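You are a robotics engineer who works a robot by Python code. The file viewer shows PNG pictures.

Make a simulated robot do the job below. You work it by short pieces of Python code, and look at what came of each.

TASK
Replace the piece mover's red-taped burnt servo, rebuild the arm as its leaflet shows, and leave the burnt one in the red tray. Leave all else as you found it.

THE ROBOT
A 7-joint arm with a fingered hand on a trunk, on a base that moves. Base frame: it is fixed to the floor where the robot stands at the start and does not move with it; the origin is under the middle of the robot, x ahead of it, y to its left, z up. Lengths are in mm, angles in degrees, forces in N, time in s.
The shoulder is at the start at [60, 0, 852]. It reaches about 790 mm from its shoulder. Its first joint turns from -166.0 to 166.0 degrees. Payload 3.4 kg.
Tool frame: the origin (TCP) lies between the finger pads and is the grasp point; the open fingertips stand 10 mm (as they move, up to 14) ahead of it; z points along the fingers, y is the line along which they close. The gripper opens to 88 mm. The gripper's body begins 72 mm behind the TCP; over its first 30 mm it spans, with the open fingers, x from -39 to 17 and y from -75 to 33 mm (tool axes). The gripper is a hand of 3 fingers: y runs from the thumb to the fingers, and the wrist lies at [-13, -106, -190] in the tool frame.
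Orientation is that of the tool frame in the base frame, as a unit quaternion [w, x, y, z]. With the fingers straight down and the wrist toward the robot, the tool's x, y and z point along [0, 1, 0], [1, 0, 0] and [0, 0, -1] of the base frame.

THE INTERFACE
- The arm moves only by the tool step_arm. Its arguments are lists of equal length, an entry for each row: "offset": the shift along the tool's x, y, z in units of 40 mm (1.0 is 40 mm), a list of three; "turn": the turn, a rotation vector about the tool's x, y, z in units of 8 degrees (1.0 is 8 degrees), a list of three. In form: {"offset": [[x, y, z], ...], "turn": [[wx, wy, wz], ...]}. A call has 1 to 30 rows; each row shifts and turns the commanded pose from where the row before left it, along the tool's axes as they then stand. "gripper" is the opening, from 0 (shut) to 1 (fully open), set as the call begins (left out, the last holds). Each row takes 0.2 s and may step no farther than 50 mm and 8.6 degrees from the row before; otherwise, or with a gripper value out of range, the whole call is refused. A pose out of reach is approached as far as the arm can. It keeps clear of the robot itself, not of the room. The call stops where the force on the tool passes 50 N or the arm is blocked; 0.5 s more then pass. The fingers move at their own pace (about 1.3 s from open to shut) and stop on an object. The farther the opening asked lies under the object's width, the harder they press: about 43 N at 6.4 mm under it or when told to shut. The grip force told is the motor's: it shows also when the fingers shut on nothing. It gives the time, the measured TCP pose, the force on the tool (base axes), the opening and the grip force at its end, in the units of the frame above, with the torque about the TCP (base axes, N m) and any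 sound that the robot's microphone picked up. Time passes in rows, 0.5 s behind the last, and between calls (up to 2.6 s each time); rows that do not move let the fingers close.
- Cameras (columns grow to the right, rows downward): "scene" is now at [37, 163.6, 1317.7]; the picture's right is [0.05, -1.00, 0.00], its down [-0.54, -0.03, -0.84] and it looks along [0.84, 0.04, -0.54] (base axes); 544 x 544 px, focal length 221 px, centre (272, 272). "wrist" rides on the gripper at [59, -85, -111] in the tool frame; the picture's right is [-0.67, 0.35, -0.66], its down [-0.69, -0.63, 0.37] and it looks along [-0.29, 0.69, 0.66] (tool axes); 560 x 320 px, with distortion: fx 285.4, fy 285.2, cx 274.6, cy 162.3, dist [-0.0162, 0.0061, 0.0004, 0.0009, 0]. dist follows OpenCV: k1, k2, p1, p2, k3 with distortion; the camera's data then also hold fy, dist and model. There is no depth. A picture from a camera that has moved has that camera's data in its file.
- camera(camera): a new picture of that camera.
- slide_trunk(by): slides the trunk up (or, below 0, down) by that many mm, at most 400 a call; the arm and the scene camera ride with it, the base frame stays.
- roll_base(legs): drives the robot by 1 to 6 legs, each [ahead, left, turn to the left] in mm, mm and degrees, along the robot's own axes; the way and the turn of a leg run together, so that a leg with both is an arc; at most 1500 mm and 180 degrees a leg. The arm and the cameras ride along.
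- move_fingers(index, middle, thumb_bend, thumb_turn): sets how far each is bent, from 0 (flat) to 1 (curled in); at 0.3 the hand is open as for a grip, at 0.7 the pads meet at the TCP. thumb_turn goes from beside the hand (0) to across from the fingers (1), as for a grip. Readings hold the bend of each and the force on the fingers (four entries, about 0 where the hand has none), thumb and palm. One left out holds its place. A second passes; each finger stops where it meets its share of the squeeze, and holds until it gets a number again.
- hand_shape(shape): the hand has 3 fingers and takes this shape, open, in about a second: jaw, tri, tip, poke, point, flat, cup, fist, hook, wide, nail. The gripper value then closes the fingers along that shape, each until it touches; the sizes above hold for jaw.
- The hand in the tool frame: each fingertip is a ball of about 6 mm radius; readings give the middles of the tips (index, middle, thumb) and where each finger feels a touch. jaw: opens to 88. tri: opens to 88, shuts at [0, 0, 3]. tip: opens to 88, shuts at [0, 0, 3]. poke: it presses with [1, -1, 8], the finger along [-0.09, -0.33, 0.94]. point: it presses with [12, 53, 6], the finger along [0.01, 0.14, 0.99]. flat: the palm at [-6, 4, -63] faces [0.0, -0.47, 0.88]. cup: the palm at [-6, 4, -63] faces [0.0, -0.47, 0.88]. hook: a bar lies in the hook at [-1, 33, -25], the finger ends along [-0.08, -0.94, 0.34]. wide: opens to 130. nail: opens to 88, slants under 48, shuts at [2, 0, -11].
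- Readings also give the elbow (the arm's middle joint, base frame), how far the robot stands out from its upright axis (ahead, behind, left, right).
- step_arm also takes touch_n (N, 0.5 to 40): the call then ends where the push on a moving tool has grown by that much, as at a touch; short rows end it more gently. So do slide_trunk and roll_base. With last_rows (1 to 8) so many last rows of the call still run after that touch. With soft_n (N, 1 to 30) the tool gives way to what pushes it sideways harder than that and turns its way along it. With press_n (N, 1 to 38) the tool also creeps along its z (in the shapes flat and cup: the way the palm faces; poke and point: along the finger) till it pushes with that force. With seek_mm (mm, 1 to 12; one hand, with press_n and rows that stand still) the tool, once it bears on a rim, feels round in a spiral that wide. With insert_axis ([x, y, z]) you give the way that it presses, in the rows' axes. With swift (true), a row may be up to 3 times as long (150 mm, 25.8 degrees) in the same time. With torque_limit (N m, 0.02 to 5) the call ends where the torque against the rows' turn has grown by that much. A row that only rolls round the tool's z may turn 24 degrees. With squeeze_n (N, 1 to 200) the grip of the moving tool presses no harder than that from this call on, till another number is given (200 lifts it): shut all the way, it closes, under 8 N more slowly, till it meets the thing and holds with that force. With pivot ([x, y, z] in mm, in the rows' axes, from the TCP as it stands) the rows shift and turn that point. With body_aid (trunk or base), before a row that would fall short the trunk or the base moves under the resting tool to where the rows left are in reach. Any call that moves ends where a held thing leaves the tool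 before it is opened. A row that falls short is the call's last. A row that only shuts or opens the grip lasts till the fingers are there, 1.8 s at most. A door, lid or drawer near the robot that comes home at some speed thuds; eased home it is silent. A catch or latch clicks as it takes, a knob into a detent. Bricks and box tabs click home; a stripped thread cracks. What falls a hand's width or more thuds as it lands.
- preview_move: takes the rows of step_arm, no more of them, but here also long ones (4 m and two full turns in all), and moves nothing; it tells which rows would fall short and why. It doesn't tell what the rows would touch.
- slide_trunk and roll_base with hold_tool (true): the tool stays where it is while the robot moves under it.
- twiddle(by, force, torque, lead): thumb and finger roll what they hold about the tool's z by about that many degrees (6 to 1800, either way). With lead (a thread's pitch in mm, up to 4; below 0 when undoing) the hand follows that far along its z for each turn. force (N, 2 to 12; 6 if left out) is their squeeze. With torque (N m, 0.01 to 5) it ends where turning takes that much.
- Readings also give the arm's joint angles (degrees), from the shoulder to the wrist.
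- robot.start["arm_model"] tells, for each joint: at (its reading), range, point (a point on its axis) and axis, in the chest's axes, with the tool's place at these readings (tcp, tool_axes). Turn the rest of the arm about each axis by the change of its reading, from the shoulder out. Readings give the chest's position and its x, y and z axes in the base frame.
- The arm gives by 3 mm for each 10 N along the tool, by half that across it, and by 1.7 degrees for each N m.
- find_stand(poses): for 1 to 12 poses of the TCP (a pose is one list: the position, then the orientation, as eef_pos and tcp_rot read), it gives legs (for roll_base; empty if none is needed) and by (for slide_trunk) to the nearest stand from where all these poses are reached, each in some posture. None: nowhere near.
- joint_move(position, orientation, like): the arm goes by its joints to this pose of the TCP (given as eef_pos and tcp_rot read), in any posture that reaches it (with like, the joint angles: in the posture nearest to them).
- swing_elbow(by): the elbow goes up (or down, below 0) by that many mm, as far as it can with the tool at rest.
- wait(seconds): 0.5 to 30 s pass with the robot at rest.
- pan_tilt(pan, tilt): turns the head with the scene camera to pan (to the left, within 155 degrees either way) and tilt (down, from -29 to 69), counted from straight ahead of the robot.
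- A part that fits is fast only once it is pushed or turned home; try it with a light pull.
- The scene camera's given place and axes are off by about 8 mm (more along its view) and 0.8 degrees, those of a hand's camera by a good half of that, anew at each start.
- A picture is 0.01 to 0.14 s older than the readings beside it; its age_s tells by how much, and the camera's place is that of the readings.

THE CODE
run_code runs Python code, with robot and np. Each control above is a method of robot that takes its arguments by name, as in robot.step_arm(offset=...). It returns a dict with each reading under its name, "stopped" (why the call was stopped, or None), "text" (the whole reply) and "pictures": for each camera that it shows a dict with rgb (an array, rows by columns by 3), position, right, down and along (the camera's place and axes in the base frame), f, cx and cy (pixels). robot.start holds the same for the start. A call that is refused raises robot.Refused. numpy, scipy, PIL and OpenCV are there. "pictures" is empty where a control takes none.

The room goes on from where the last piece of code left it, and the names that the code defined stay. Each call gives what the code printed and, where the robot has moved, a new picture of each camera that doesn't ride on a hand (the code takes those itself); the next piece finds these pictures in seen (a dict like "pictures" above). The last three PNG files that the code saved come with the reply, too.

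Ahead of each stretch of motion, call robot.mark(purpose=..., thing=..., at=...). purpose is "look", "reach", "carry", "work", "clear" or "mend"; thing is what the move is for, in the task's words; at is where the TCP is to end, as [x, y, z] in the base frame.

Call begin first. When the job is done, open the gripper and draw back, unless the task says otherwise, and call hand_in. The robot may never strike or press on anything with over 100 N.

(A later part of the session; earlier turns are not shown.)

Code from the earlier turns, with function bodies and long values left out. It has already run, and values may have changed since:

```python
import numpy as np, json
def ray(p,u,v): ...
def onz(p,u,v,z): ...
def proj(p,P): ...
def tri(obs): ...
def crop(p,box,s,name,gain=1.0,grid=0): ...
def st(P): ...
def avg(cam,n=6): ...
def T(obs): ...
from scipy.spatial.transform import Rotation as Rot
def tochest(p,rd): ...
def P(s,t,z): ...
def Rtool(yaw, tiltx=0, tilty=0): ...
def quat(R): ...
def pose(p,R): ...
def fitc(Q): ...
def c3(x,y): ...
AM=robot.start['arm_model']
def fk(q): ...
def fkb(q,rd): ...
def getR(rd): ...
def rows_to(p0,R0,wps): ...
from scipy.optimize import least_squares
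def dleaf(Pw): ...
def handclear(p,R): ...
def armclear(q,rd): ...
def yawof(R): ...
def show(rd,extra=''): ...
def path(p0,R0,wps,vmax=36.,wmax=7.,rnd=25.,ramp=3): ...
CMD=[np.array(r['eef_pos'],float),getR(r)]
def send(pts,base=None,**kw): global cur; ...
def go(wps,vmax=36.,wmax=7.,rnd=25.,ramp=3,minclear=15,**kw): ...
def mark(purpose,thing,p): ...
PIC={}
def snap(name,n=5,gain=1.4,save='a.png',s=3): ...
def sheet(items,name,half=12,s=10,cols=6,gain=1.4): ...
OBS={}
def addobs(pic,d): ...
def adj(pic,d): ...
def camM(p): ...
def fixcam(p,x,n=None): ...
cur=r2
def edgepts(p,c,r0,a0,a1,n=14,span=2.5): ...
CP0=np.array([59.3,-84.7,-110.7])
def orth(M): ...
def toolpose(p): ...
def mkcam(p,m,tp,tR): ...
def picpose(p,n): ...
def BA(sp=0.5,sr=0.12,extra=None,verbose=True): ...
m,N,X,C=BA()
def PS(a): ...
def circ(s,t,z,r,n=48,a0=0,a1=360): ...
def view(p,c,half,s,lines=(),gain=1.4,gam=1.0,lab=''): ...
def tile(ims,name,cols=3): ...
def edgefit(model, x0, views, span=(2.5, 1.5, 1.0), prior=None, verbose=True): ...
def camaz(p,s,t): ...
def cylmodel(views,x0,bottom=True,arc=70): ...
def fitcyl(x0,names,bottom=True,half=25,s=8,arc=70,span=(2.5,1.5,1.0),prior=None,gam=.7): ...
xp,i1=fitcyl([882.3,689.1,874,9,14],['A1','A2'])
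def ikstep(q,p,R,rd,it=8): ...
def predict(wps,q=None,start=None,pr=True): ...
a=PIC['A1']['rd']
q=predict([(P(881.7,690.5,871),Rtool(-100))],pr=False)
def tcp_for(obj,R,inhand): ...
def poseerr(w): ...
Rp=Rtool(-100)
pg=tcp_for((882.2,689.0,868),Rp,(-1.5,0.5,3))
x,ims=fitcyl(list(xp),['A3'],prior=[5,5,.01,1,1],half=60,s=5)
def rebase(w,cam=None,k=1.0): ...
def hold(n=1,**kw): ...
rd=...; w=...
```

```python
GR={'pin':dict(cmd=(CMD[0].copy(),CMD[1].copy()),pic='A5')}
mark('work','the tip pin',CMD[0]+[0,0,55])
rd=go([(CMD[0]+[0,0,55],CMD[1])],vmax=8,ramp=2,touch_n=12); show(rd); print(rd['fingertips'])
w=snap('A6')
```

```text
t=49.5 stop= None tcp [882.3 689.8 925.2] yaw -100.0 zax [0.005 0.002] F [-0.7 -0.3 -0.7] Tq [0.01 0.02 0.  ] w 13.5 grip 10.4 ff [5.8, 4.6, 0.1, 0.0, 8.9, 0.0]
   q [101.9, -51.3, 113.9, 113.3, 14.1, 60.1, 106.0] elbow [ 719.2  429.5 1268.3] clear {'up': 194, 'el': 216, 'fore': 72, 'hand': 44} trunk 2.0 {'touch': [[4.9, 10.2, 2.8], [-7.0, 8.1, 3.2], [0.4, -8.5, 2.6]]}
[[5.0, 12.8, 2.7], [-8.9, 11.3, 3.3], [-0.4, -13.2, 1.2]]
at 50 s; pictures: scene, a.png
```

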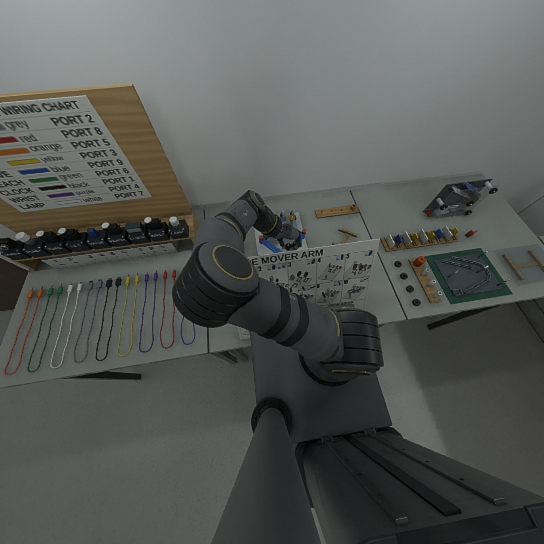

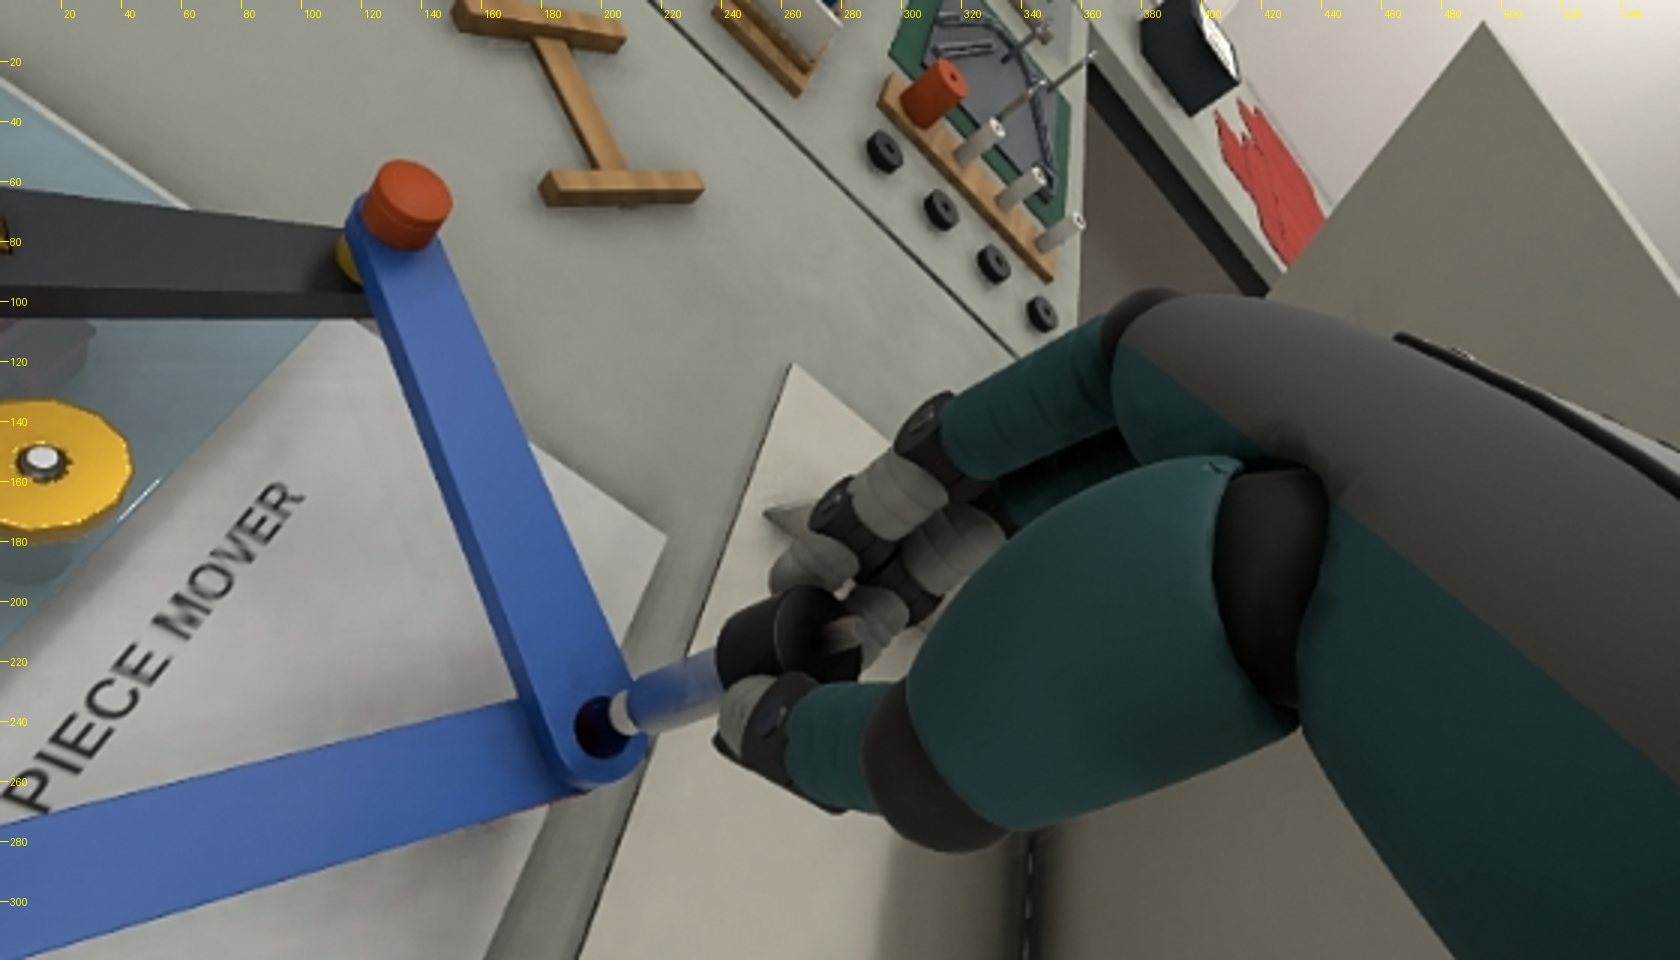

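```python
for k in('A4','A5','A6'): C[k]=mkcam(PIC[k],m,*toolpose(PIC[k]))
x,i1=fitcyl([882.1,689.1,874.7,9.6,15],['A4'],prior=[5,5,.01,1,1],half=50,s=6)
c=C['A6']
pinh=C['A5']['tR'].T@(P(*x[:3])-C['A5']['tp']); print('pin top in hand',pinh)
top=st(c['tp']+c['tR']@pinh); ax=c['tR']@C['A5']['tR'].T@np.array([0,0,1.]); print(top)
L=[circ(*top,9.6),circ(top[0],top[1],top[2]-15,9.6)]+[circ(top[0],top[1],top[2]-15-d,6,20,90,200) for d in(25,30,35,40)]
xh,i2=fitcyl([882.1,689.1,859.3,6.6,0],['A6'],bottom=False,prior=[5,5,.01,1,1],half=50,s=6)
tile(i1+[view(c,(230,230),50,12,L,gam=.7)],'a.png')
def ikup(p,R,rd,q0=None):
    # posture with the elbow highest, leaning forward
    best=None
    def f(q):
        p0,R0,pts=fkb(q,rd); return np.r_[p-p0,200*Rot.from_matrix(R@R0.T).as_rotvec(),0.02*q[2]]
    lo=np.array(AM['range'])[:,0];hi=np.array(AM['range'])[:,1]
    for q7 in(-90,0,90):
        s=least_squares(f,np.array([0,30,0,80,0,50,q7]) if q0 is None else q0,bounds=(lo,hi))
        if best is None or s.cost<best.cost-1e-6: best=s
    return best.x,best.cost
for nm,(p_,R_) in dict(cupup=(P(1190,890,960),Rtool(-30)),cup=(P(1220,926,830),Rtool(-30)),pin=(pg,Rp),spare=(P(685,945,805),Rtool(25)),capL=(P(803,785,860),Rtool(0)),linkR=(P(922,737,858),Rtool(50)),linkR2=(P(922,737,858),Rtool(-130)),linkL=(P(843,737,851),Rtool(-50)),linkL2=(P(843,737,851),Rtool(130)),servo=(P(913,845,815),Rtool(0)),servo90=(P(913,845,815),Rtool(90)),servom90=(P(913,845,815),Rtool(-90))).items():
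    q,cst=ikup(p_,R_,cur); print(nm,q.round(0),round(cst,1),st(fkb(q,cur)[2][3]),armclear(q,cur))
```

```text
fit [881.98 688.87 874.7    9.66  14.82] n 52 med 0.23
pin top in hand [-0.31435901  0.48897734 -3.63761922]
[882.9 688.5 929.2]
fit [882.65 688.89 859.3    6.6    0.  ] n 39 med 0.09
cupup [27. 45. -0. 75. -4. 23.  6.] 0.0 [1016.4  537.7 1275. ] {'up': 178, 'el': 176, 'fore': 151, 'hand': 169}
cup [28. 74. -0. 48. -3. 21.  4.] 0.0 [1044.1  580.4 1155.6] {'up': 97, 'el': 50, 'fore': 71, 'hand': 186}
pin [-23.  36.  -0. 112. -36.  60. 149.] 0.0 [ 850.3  518.5 1306.4] {'up': 191, 'el': 211, 'fore': 53, 'hand': 46}
spare [-20.  76.  -0.  50.  11.  18. -14.] 0.0 [ 832.9  597.6 1147.5] {'up': 85, 'el': 42, 'fore': 74, 'hand': 207}
capL [-18.  34.  -0. 119.  50. -14. -34.] 0.0 [ 867.3  517.8 1312.4] {'up': 192, 'el': 217, 'fore': 35, 'hand': 27}
linkR [  15.   34.    0.  120.   78.   34. -135.] 0.0 [ 966.9  519.3 1312.9] {'up': 192, 'el': 217, 'fore': 34, 'hand': 27}
linkR2 [-12.  50.  -0.  89. -23.  73. 154.] 0.0 [ 877.5  568.6 1258. ] {'up': 163, 'el': 154, 'fore': 110, 'hand': 128}
linkL [-27.  36.  -0. 119. -70.  38. 138.] 0.0 [ 841.5  513.1 1307.6] {'up': 192, 'el': 214, 'fore': 14, 'hand': 7}
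linkL2 [  -1.   53.    0.   85.   30.   71. -146.] 0.0 [ 918.3  579.8 1246.7] {'up': 154, 'el': 141, 'fore': 116, 'hand': 140}
servo [  0.  48.   0. 105.  -3. -10.   2.] 0.0 [ 923.3  567.5 1266. ] {'up': 166, 'el': 162, 'fore': 67, 'hand': 92}
servo90 [  10.   69.    0.   61.   41.   65. -124.] 0.0 [ 969.3  602.5 1178.1] {'up': 106, 'el': 72, 'fore': 97, 'hand': 195}
servom90 [-14.  64.  -0.  71. -41.  62. 129.] 0.0 [ 863.2  594.4 1199.3] {'up': 123, 'el': 93, 'fore': 98, 'hand': 183}
at 50 s; pictures: none, as the robot has not moved
```

```python
import itertools
_cnt=itertools.count()
def nm_(): return 'v%03d.png'%next(_cnt)
_tile=tile
def tile(ims,name=None,cols=3): _tile(ims,nm_(),cols)
def full(w,gain=1.4,s=3): crop(w,(0,0,560,320),s,nm_(),gain,20)
def snap(name,n=5,save=True):
    w=avg('wrist',n); w['rd']={k:v for k,v in cur.items() if k!='pictures'}; w['cmd']=(CMD[0].copy(),CMD[1].copy()); PIC[name]=w
    C[name]=mkcam(w,m,*toolpose(w))
    if save: full(w)
    return w
tile(i1+[view(c,(230,230),50,12,L,gam=.7)],cols=2)
def jsim(qa,qb,below=45):
    out=[]
    for u in np.linspace(0,1,11):
        q=np.array(qa)*(1-u)+np.array(qb)*u;p_,R_,pts=fkb(q,cur)
        print(round(u,1),st(p_),'tilt',round(np.degrees(np.arccos(-R_[2,2]))),'tipclear',dleaf(p_+R_[:,2]*below)[0].round(),armclear(q,cur))
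for mid in[(P(930,770,1060),Rtool(-55))]:
    qa=predict([(CMD[0]+[0,0,30],Rp),mid])
    qb,_=ikup(P(1170,870,1010),Rtool(-30),cur); print(qb.round())
    jsim(qa,qb)
```

```text
pred q [ 99. -26. 100. 112.  -9.  44.  66.] elbow [ 810.2  405.1 1348.2] end {'up': 194, 'el': 296, 'fore': 186, 'hand': 136} worst {'up': 194, 'el': 219, 'fore': 75, 'hand': 41} err 0.0
[26. 35. -0. 82. -5. 26.  7.]
code32:18: RuntimeWarning: invalid value encountered in arccos
  print(round(u,1),st(p_),'tilt',round(np.degrees(np.arccos(-R_[2,2]))),'tipclear',dleaf(p_+R_[:,2]*below)[0].round(),armclear(q,cur))
Traceback (most recent call last):
  File "code32", line 22, in <module>
    jsim(qa,qb)
    ~~~~^^^^^^^
  File "code32", line 18, in jsim
    print(round(u,1),st(p_),'tilt',round(np.degrees(np.arccos(-R_[2,2]))),'tipclear',dleaf(p_+R_[:,2]*below)[0].round(),armclear(q,cur))
                                   ~~~~~^^^^^^^^^^^^^^^^^^^^^^^^^^^^^^^^^
ValueError: cannot convert float NaN to integer
at 50 s; pictures: none, as the robot has not moved
```

```python
import os
print(os.getcwd(),sorted(os.listdir('.')))
def jsim(qa,qb,below=45):
    for u in np.linspace(0,1,11):
        q=np.array(qa)*(1-u)+np.array(qb)*u;p_,R_,pts=fkb(q,cur)
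        print(round(u,1),st(p_),'tilt',round(np.degrees(np.arccos(min(1,-R_[2,2])))),'tipclear',dleaf(p_+R_[:,2]*below)[0].round(),armclear(q,cur))
jsim(qa,qb)
tile(i1+[view(C['A6'],(230,230),50,12,L,gam=.7)],cols=2)
```

```text
/workdir/runs/start0 ['.link', '.mark', '.new', '.shown', 'a.png', 'b.png', 'c.png', 'now.json', 'pics', 'printed.txt', 'v000.png']
0.0 [ 930.  770. 1060.] tilt 0 tipclear 178.0 {'up': 194, 'el': 296, 'fore': 186, 'hand': 136}
0.1 [ 932.1  790.2 1111.3] tilt 7 tipclear 202.0 {'up': 194, 'el': 315, 'fore': 226, 'hand': 169}
0.2 [ 944.8  804.8 1152.6] tilt 13 tipclear 228.0 {'up': 194, 'el': 328, 'fore': 256, 'hand': 198}
0.3 [ 966.9  816.8 1180.2] tilt 18 tipclear 251.0 {'up': 194, 'el': 333, 'fore': 276, 'hand': 222}
0.4 [ 995.7  828.1 1191.9] tilt 21 tipclear 268.0 {'up': 194, 'el': 332, 'fore': 282, 'hand': 236}
0.5 [1028.2  839.5 1187.1] tilt 22 tipclear 277.0 {'up': 194, 'el': 323, 'fore': 277, 'hand': 242}
0.6 [1061.1  850.7 1167.1] tilt 21 tipclear 281.0 {'up': 194, 'el': 309, 'fore': 264, 'hand': 240}
0.7 [1092.3  860.2 1134.7] tilt 19 tipclear 281.0 {'up': 194, 'el': 290, 'fore': 244, 'hand': 226}
0.8 [1120.7  866.9 1094.2] tilt 14 tipclear 281.0 {'up': 194, 'el': 267, 'fore': 221, 'hand': 210}
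0.9 [1146.4  870.  1050.8] tilt 8 tipclear 284.0 {'up': 194, 'el': 243, 'fore': 198, 'hand': 194}
1.0 [1170.  870. 1010.] tilt 0 tipclear 293.0 {'up': 194, 'el': 218, 'fore': 179, 'hand': 179}
at 50 s; pictures: none, as the robot has not moved
```

View /workdir/runs/start0/v001.png

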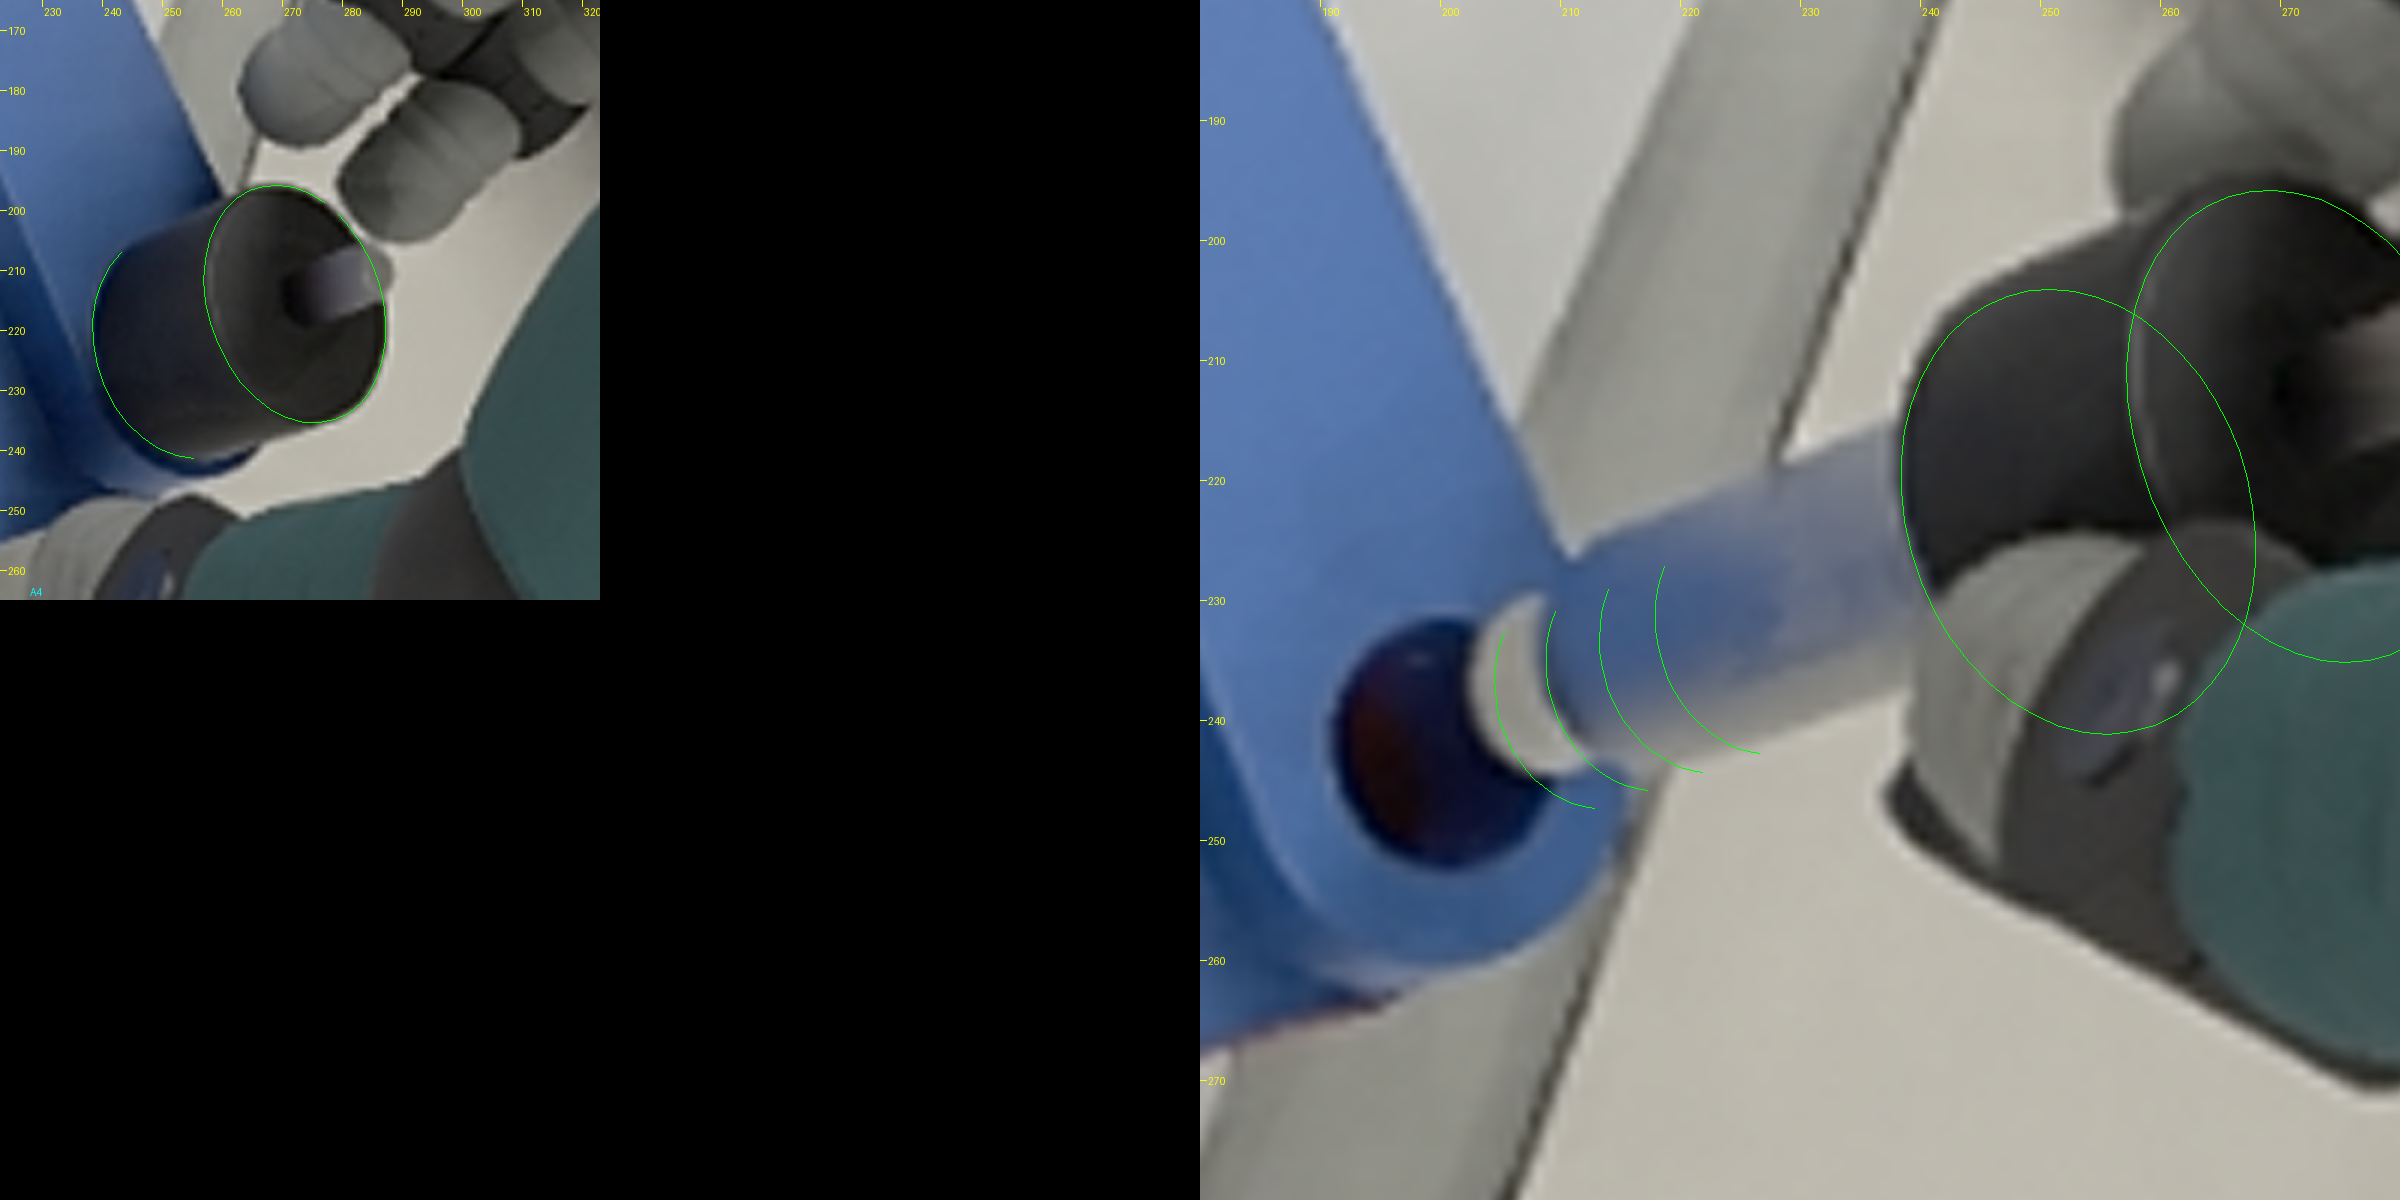

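```python
mark('carry','the tip pin, to the cup of the peg board',P(1220,926,842))
mid=(P(900,745,1010),Rtool(-85))
rd=go([(CMD[0]+[0,0,25],Rp),mid],vmax=28); show(rd)
tgt=(P(1205,905,925),Rtool(-30))
qb,_=ikup(*tgt,cur); jsim(cur['joint angles'],qb,55)
```

```text
t=51.7 stop= None tcp [ 900.2  744.8 1010.6] yaw -85.0 zax [0.003 0.003] F [0.4 1.  0.3] Tq [ 0.02 -0.02 -0.02] w 13.6 grip 10.8 ff [5.8, 4.4, 0.0, 0.0, 8.8, 0.1]
   q [103.8, -43.7, 106.3, 106.0, 5.0, 60.6, 89.6] elbow [ 750.3  429.7 1298.7] clear {'up': 194, 'el': 240, 'fore': 149, 'hand': 98} trunk 2.0 {'touch': [[3.5, 10.5, 2.9], [-7.4, 8.3, 2.9], [0.2, -8.8, 1.5]]}
0.0 [ 901.3  745.3 1010.1] tilt 0 tipclear 176.0 {'up': 194, 'el': 240, 'fore': 149, 'hand': 98}
0.1 [ 880.9  783.9 1095.3] tilt 12 tipclear 199.0 {'up': 194, 'el': 282, 'fore': 218, 'hand': 160}
0.2 [ 884.4  807.  1174.1] tilt 22 tipclear 242.0 {'up': 194, 'el': 312, 'fore': 276, 'hand': 219}
0.3 [ 912.3  822.9 1234.2] tilt 30 tipclear 287.0 {'up': 194, 'el': 330, 'fore': 313, 'hand': 267}
0.4 [ 959.1  838.5 1266. ] tilt 35 tipclear 321.0 {'up': 194, 'el': 334, 'fore': 328, 'hand': 294}
0.5 [1015.6  857.1 1264.7] tilt 38 tipclear 338.0 {'up': 194, 'el': 323, 'fore': 321, 'hand': 300}
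0.6 [1071.9  878.  1230.6] tilt 37 tipclear 339.0 {'up': 194, 'el': 300, 'fore': 295, 'hand': 287}
0.7 [1120.6  896.8 1169.3] tilt 32 tipclear 333.0 {'up': 194, 'el': 268, 'fore': 256, 'hand': 257}
0.8 [1158.2  908.9 1090.3] tilt 24 tipclear 332.0 {'up': 194, 'el': 228, 'fore': 211, 'hand': 220}
0.9 [1185.3  911.3 1005.1] tilt 13 tipclear 344.0 {'up': 185, 'el': 185, 'fore': 168, 'hand': 190}
1.0 [1205.  905.  925.] tilt 0 tipclear 368.0 {'up': 160, 'el': 140, 'fore': 132, 'hand': 172}
at 52 s; pictures: scene
```

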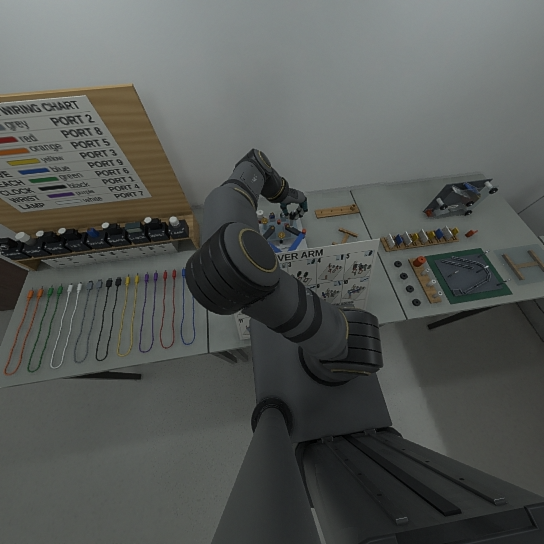

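```python
rd=go([(P(940,780,1065),Rtool(-55))],vmax=30); show(rd)
tgt=(P(1170,870,1010),Rtool(-30))
qb,_=ikup(*tgt,cur); jsim(cur['joint angles'],qb,55)
rd=robot.joint_move(position=[float(x) for x in tgt[0]],orientation=quat(tgt[1]),like=[float(x) for x in qb]); cur=rd
CMD[:]=[tgt[0].copy(),tgt[1].copy()]; show(rd)
w=snap('B1'); print(poseerr(w))
```

```text
t=53.4 stop= None tcp [ 941.   777.9 1064.7] yaw -55.3 zax [0.004 0.002] F [0.4 0.6 0.4] Tq [-0.01  0.01 -0.01] w 13.6 grip 10.7 ff [5.8, 4.3, 0.0, 0.1, 8.7, 0.0]
   q [103.2, -26.4, 101.3, 109.6, -7.7, 44.3, 63.4] elbow [ 811.1  412.  1346.7] clear {'up': 194, 'el': 289, 'fore': 192, 'hand': 145} trunk 2.0 {'touch': [[4.3, 10.0, 3.3], [-7.9, 7.7, 2.9], [-0.2, -9.3, 2.5]]}
0.0 [ 941.5  778.5 1064.2] tilt 0 tipclear 188.0 {'up': 194, 'el': 289, 'fore': 192, 'hand': 145}
0.1 [ 943.6  797.1 1118.6] tilt 7 tipclear 210.0 {'up': 194, 'el': 310, 'fore': 233, 'hand': 178}
0.2 [ 956.2  809.5 1162.3] tilt 13 tipclear 235.0 {'up': 194, 'el': 325, 'fore': 263, 'hand': 207}
0.3 [ 978.2  819.3 1191.3] tilt 18 tipclear 258.0 {'up': 194, 'el': 332, 'fore': 282, 'hand': 230}
0.4 [1006.9  828.8 1203.3] tilt 21 tipclear 273.0 {'up': 194, 'el': 331, 'fore': 289, 'hand': 243}
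0.5 [1038.8  839.1 1198. ] tilt 22 tipclear 281.0 {'up': 194, 'el': 324, 'fore': 283, 'hand': 248}
0.6 [1070.8  849.8 1176.6] tilt 22 tipclear 283.0 {'up': 194, 'el': 310, 'fore': 268, 'hand': 245}
0.7 [1100.3  859.4 1142.2] tilt 19 tipclear 282.0 {'up': 194, 'el': 290, 'fore': 247, 'hand': 229}
0.8 [1126.5  866.3 1099.3] tilt 15 tipclear 282.0 {'up': 194, 'el': 268, 'fore': 223, 'hand': 212}
0.9 [1149.4  869.8 1053.3] tilt 8 tipclear 286.0 {'up': 194, 'el': 242, 'fore': 199, 'hand': 195}
1.0 [1170.  870. 1010.] tilt 0 tipclear 296.0 {'up': 193, 'el': 217, 'fore': 178, 'hand': 179}
Traceback (most recent call last):
  File "code35", line 5, in <module>
    rd=robot.joint_move(position=[float(x) for x in tgt[0]],orientation=quat(tgt[1]),like=[float(x) for x in qb]); cur=rd
Refused: it found no way there; nothing moved
at 53 s; pictures: scene
```

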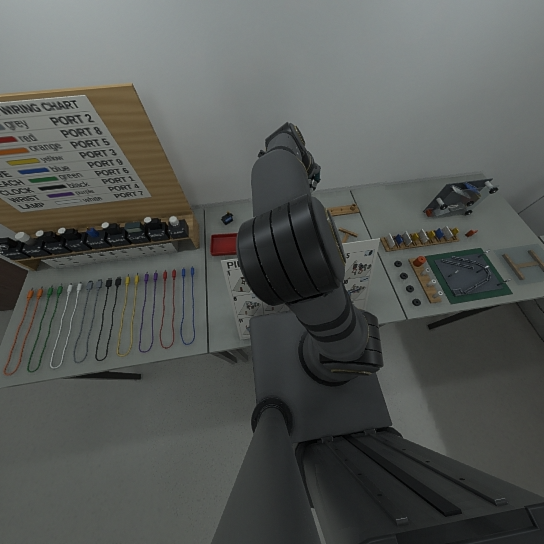

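```python
def jstats(qa,qb):
    ps=[];tl=[];cl=[]
    for u in np.linspace(0,1,21):
        q=np.array(qa)*(1-u)+np.array(qb)*u;p_,R_,pts=fkb(q,cur);ps.append(p_);tl.append(np.degrees(np.arccos(min(1,-R_[2,2]))));cl.append(min(armclear(q,cur).values()))
    ps=np.array(ps);lin=ps[0]+np.linspace(0,1,21)[:,None]*(ps[-1]-ps[0])
    return round(np.linalg.norm(ps-lin,axis=1).max()),round(max(tl)),min(cl)
for s_,t_,z_,yw in[(1130,840,1040,-32),(1090,820,1060,-35),(1050,800,1070,-40),(1010,780,1080,-45),(980,760,1090,-45)]:
    tgt=(P(s_,t_,z_),Rtool(yw)); qb,_=ikup(*tgt,cur); js=jstats(cur['joint angles'],qb); print(qb.round(),js)
    if js[2]<80: continue
    try:
        rd=robot.joint_move(position=[float(x) for x in tgt[0]],orientation=quat(tgt[1]),like=[float(x) for x in qb]); cur=rd
        CMD[:]=[tgt[0].copy(),tgt[1].copy()]; show(rd); w=snap('B1'); print(poseerr(w)); break
    except robot.Refused as e: print('refused',e)
```

```text
[ 22.  23.  -0.  94. -12.  27.  19.] (133, 18, 145)
refused it found no way there; nothing moved
[ 17.  15.  -0. 102. -21.  30.  33.] (114, 15, 145)
refused it found no way there; nothing moved
[ 11.   9.  -0. 108. -31.  34.  50.] (100, 13, 145)
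refused it found no way there; nothing moved
[  3.   4.  -0. 112. -37.  41.  64.] (90, 12, 145)
refused it found no way there; nothing moved
[ -2.  -2.  -0. 116. -38.  45.  69.] (82, 10, 130)
 t=56.5 stop= None tcp [ 979.9  759.6 1090.8] yaw -45.1 zax [0.004 0.004] F [ 0.7 -0.6 -0.2] Tq [-0.02  0.02  0.01] w 14.5 grip 10.7 ff [6.0, 4.1, 0.1, 0.0, 8.4, 0.0]
   q [10.2, -1.4, 11.8, 115.6, -37.9, 44.9, 68.8] elbow [ 919.5  377.1 1373.9] clear {'up': 194, 'el': 333, 'fore': 204, 'hand': 131} trunk 2.0 {'touch': [[4.3, 9.8, 2.2], [-7.4, 8.5, 3.4], [0.4, -9.3, 2.0]]}
(array([-0.1, -0.2,  0.8]), array([ 0.02, -0.29, -0.17]))
at 56 s; pictures: scene, v002.png
```

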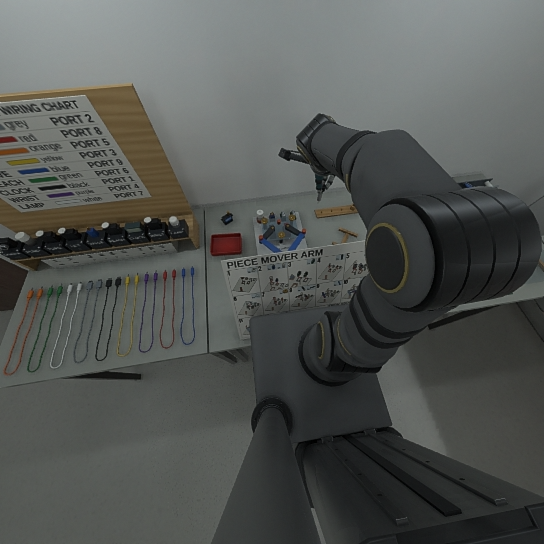

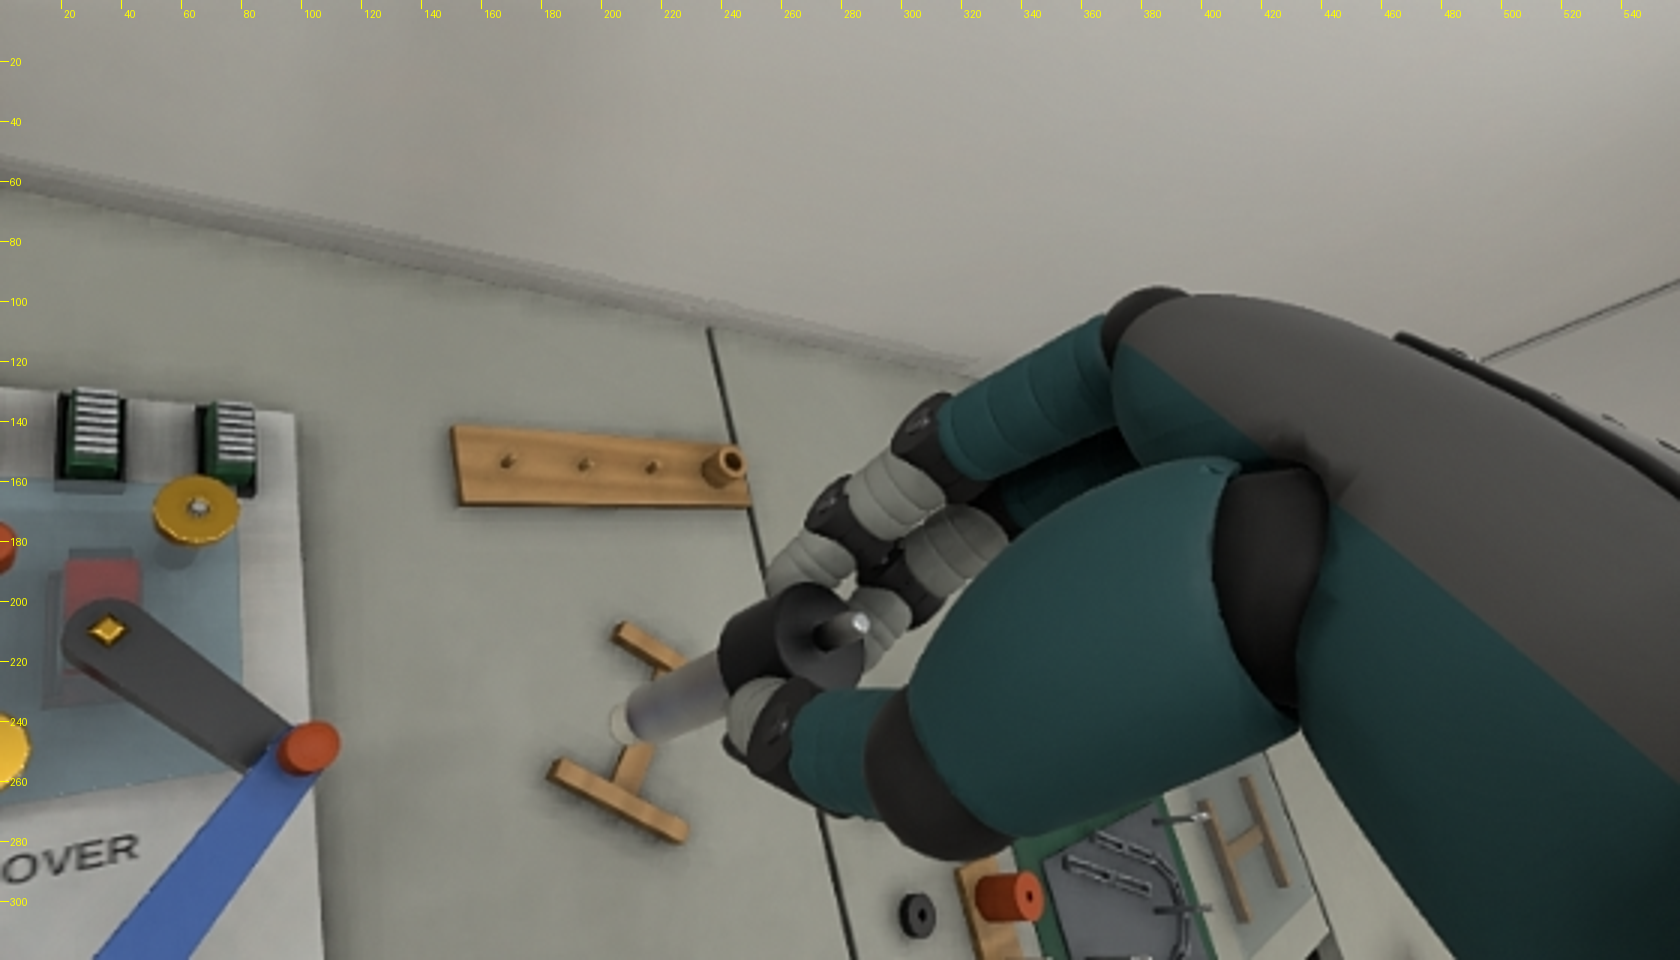

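```python
def toolcam(p): return mkcam(p,m,np.zeros(3),np.eye(3))
def objR(a,b,c=0): return Rot.from_rotvec(np.radians([a,b,0])).as_matrix()@Rot.from_rotvec(np.radians([0,0,c])).as_matrix()
def ring(o,R,z,r,a0,a1,n=16):
    a=np.radians(np.linspace(a0,a1,n)); return o+np.c_[r*np.cos(a),r*np.sin(a),np.full(n,z)]@R.T
def silh(o,R,r,z0,z1,side,cam,n=10):
    v=R.T@(cam-o); az=np.arctan2(v[1],v[0]); a=az+side*np.arccos(r/np.hypot(v[0],v[1]))
    return o+np.c_[np.full(n,r*np.cos(a)),np.full(n,r*np.sin(a)),np.linspace(z0,z1,n)]@R.T
CAMT=CP0+m[:3]; AZ=np.degrees(np.arctan2(CAMT[1],CAMT[0])); print(CAMT,AZ)
def pinmodel(x,dims):
    o=x[:3];R=objR(x[3],x[4]); rh,hh,rs,ls,rt,lt,zs,rst=dims
    return [ring(o,R,0,rh,AZ+10,AZ+260,26),ring(o,R,hh,rh,AZ+20,AZ+80,8),silh(o,R,rh,2,hh-1,1,CAMT,6),silh(o,R,rs,hh+14,hh+ls-1,1,CAMT),silh(o,R,rs,hh+12,hh+ls-1,-1,CAMT),ring(o,R,hh+ls,rs,AZ-50,AZ+50,10),ring(o,R,hh+lt,rt,AZ-70,AZ+70,12),ring(o,R,-zs,rst,0,330,12)]
def viewT(p,c,half,s,lines,**kw): return view(toolcam(p),c,half,s,lines,**kw)
o0=pinh.copy(); Rv=C['A5']['tR'].T@np.array([0,0,-1.]); print(Rv)
d0=[9.65,15,6,36,4.8,43.5,8.5,2.2]
xx=edgefit(lambda x,n:pinmodel(np.r_[x[:3],-np.degrees(Rv[1]),np.degrees(Rv[0])],x[3:]),np.r_[o0+[0,.5,0],d0],{'a':toolcam(PIC['A6'])},prior=[1,1,.2,.1,.3,1,3,1,3,1,1])
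PD=xx[3:]; x6=np.r_[xx[:3],-np.degrees(Rv[1]),np.degrees(Rv[0])]
xb=edgefit(lambda x,n:pinmodel(x,PD),x6+[0,.5,0,3,0],{'a':toolcam(PIC['B1'])},prior=[2,2,.5,6,6])
tile([viewT(PIC['A6'],(245,222),(52,36),8,pinmodel(x6,PD),gam=.7),viewT(PIC['B1'],(245,222),(52,36),8,pinmodel(xb,PD),gam=.7)],cols=2)
print(cur['fingertips'])
```

```text
[  56.76160871  -78.77674129 -103.31141578] -54.225829744357775
[-0.00385924 -0.00529677  0.99997853]
fit [ 0.44  1.19 -3.6   9.42 15.06  5.93 35.49  4.49 44.84  8.86  1.96] n 98 med 0.13
fit [ 1.25  0.45 -5.45  1.97 -1.71] n 91 med 0.28
[[5.0, 12.8, 2.7], [-10.5, 11.5, 3.1], [-1.3, -12.6, 1.7]]
at 56 s; pictures: v003.png
```

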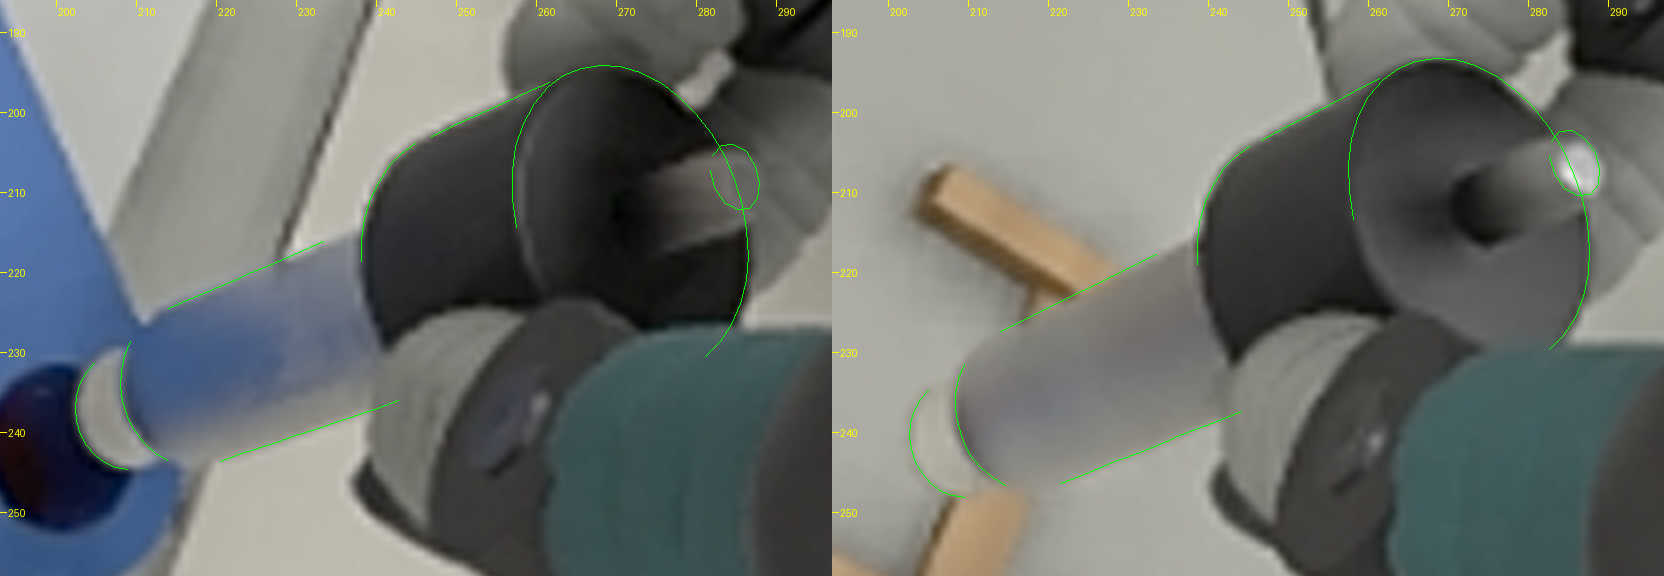

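```python
def fitpin(name,x0,z=-3.6):
    x=edgefit(lambda x,n:pinmodel(x,PD),np.r_[x0[:2],z,x0[3:]],{'a':toolcam(PIC[name])},prior=[2,2,.03,6,6]); return x
xb=fitpin('B1',np.array([.3,1.8,0,2,-1.7]))
Rc=Rtool(-30)@objR(xb[3],xb[4]).T
tipin=lambda x: x[:3]+objR(x[3],x[4])@np.array([0,0,PD[5]+PD[1]])
tg=P(1219.8,926.4,811+18)-Rc@tipin(xb); print(st(tg))
wps=[(P(1130,850,990),Rtool(-34)),(tg+[0,0,25],Rc),(tg,Rc)]
predict(wps)
rd=go(wps,vmax=34); show(rd)
w=snap('B2'); print(poseerr(w))
xb=fitpin('B2',xb)
```

```text
fit [ 0.36  2.03 -3.61  2.77 -1.48] n 90 med 0.37
[1219.1  924.7  885.2]
pred q [ 37.  64.  17.  58. -31.  21.  20.] elbow [1065.3  554.4 1198.1] end {'up': 136, 'el': 97, 'fore': 95, 'hand': 175} worst {'up': 136, 'el': 97, 'fore': 95, 'hand': 131} err 0.0
 t=60.5 stop= None tcp [1218.9  925.2  885.2] yaw -30.4 zax [0.007 0.057] F [ 0.3 -0.3  0.3] Tq [-0.02 -0.01  0.01] w 14.3 grip 10.6 ff [6.7, 4.0, 0.1, 0.0, 8.6, 0.0]
   q [36.3, 64.0, 15.6, 58.4, -29.3, 20.3, 19.9] elbow [1061.9  551.9 1199.8] clear {'up': 137, 'el': 98, 'fore': 96, 'hand': 175} trunk 2.0 {'touch': [[4.0, 9.8, 3.2], [-5.7, 8.1, 3.8], [-0.3, -8.9, 1.6]]}
(array([-0.2,  0.8,  0.4]), array([-0.05, -0.21, -0.26]))
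fit [ 0.26  1.39 -3.61  1.19  0.22] n 91 med 0.2
at 60 s; pictures: scene, v004.png
```

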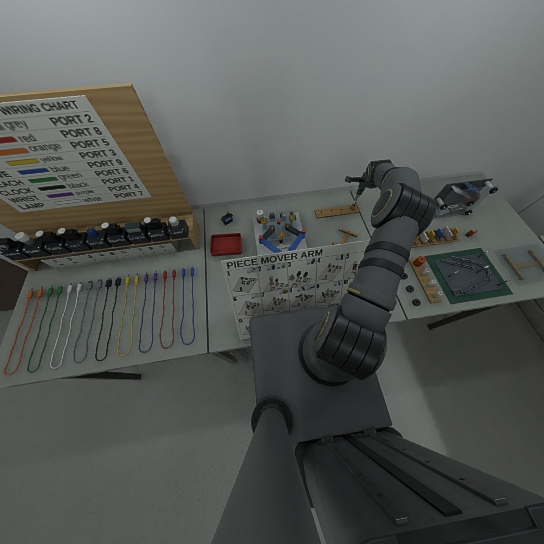

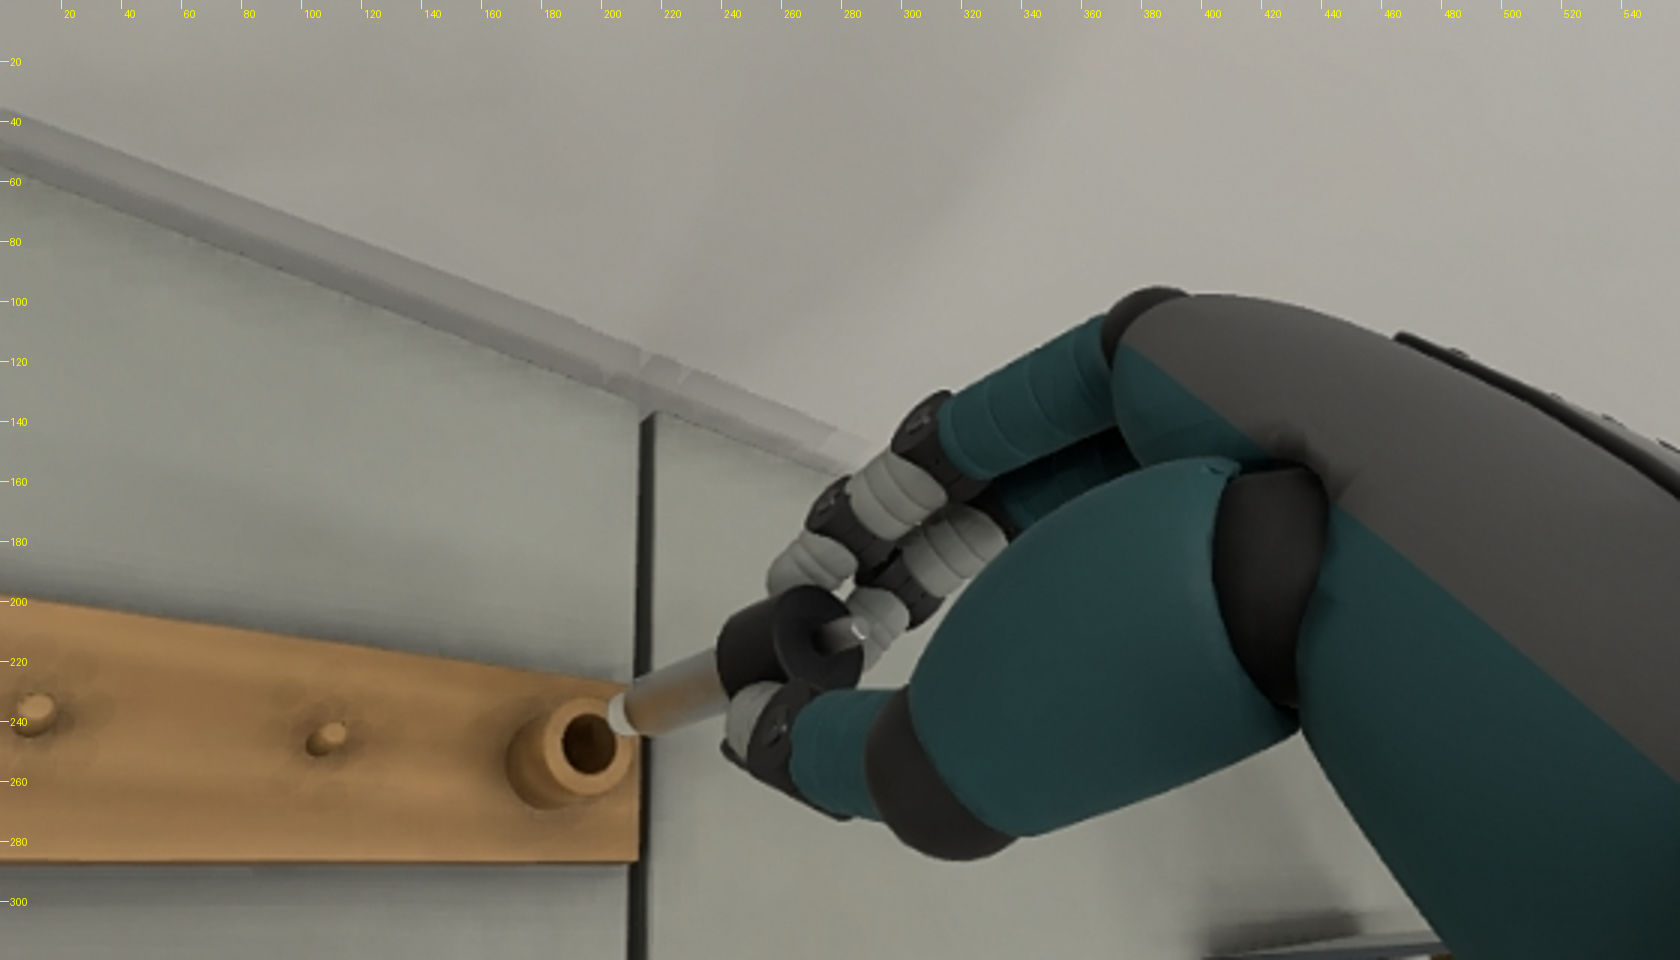

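```python
addobs('B1',{'nutR':(200,506),'shaftR':(108,628),'plateBR':(295,413),'pb1':(453,427),'pb2':(463,503),'tabback':(710,328),'capR':(314,744),'cup':(733,462),'peg3':(657,463),'peg2':(589,460),'peg1':(512,456)})
addobs('B2',{'tabback':(650,412),'cup':(589,743),'peg3':(333,734),'peg2':(36,708)})
addobs('A3',{'nutF':(60,411),'plateFR':(707,518),'capR':(453,135)})
addobs('A6',{'nutF':(43,457),'plateFR':(668,537),'capR':(411,190)})
OBS[('A1','cup')]=(296.6,122);OBS[('W2','cup')]=(230.7,193.1)
sheet([(a+' '+b,PIC[a],*v) for (a,b),v in OBS.items() if a in('B1','B2','A3','A6')],nm_(),cols=7)
```

```text
at 60 s; pictures: v005.png
```

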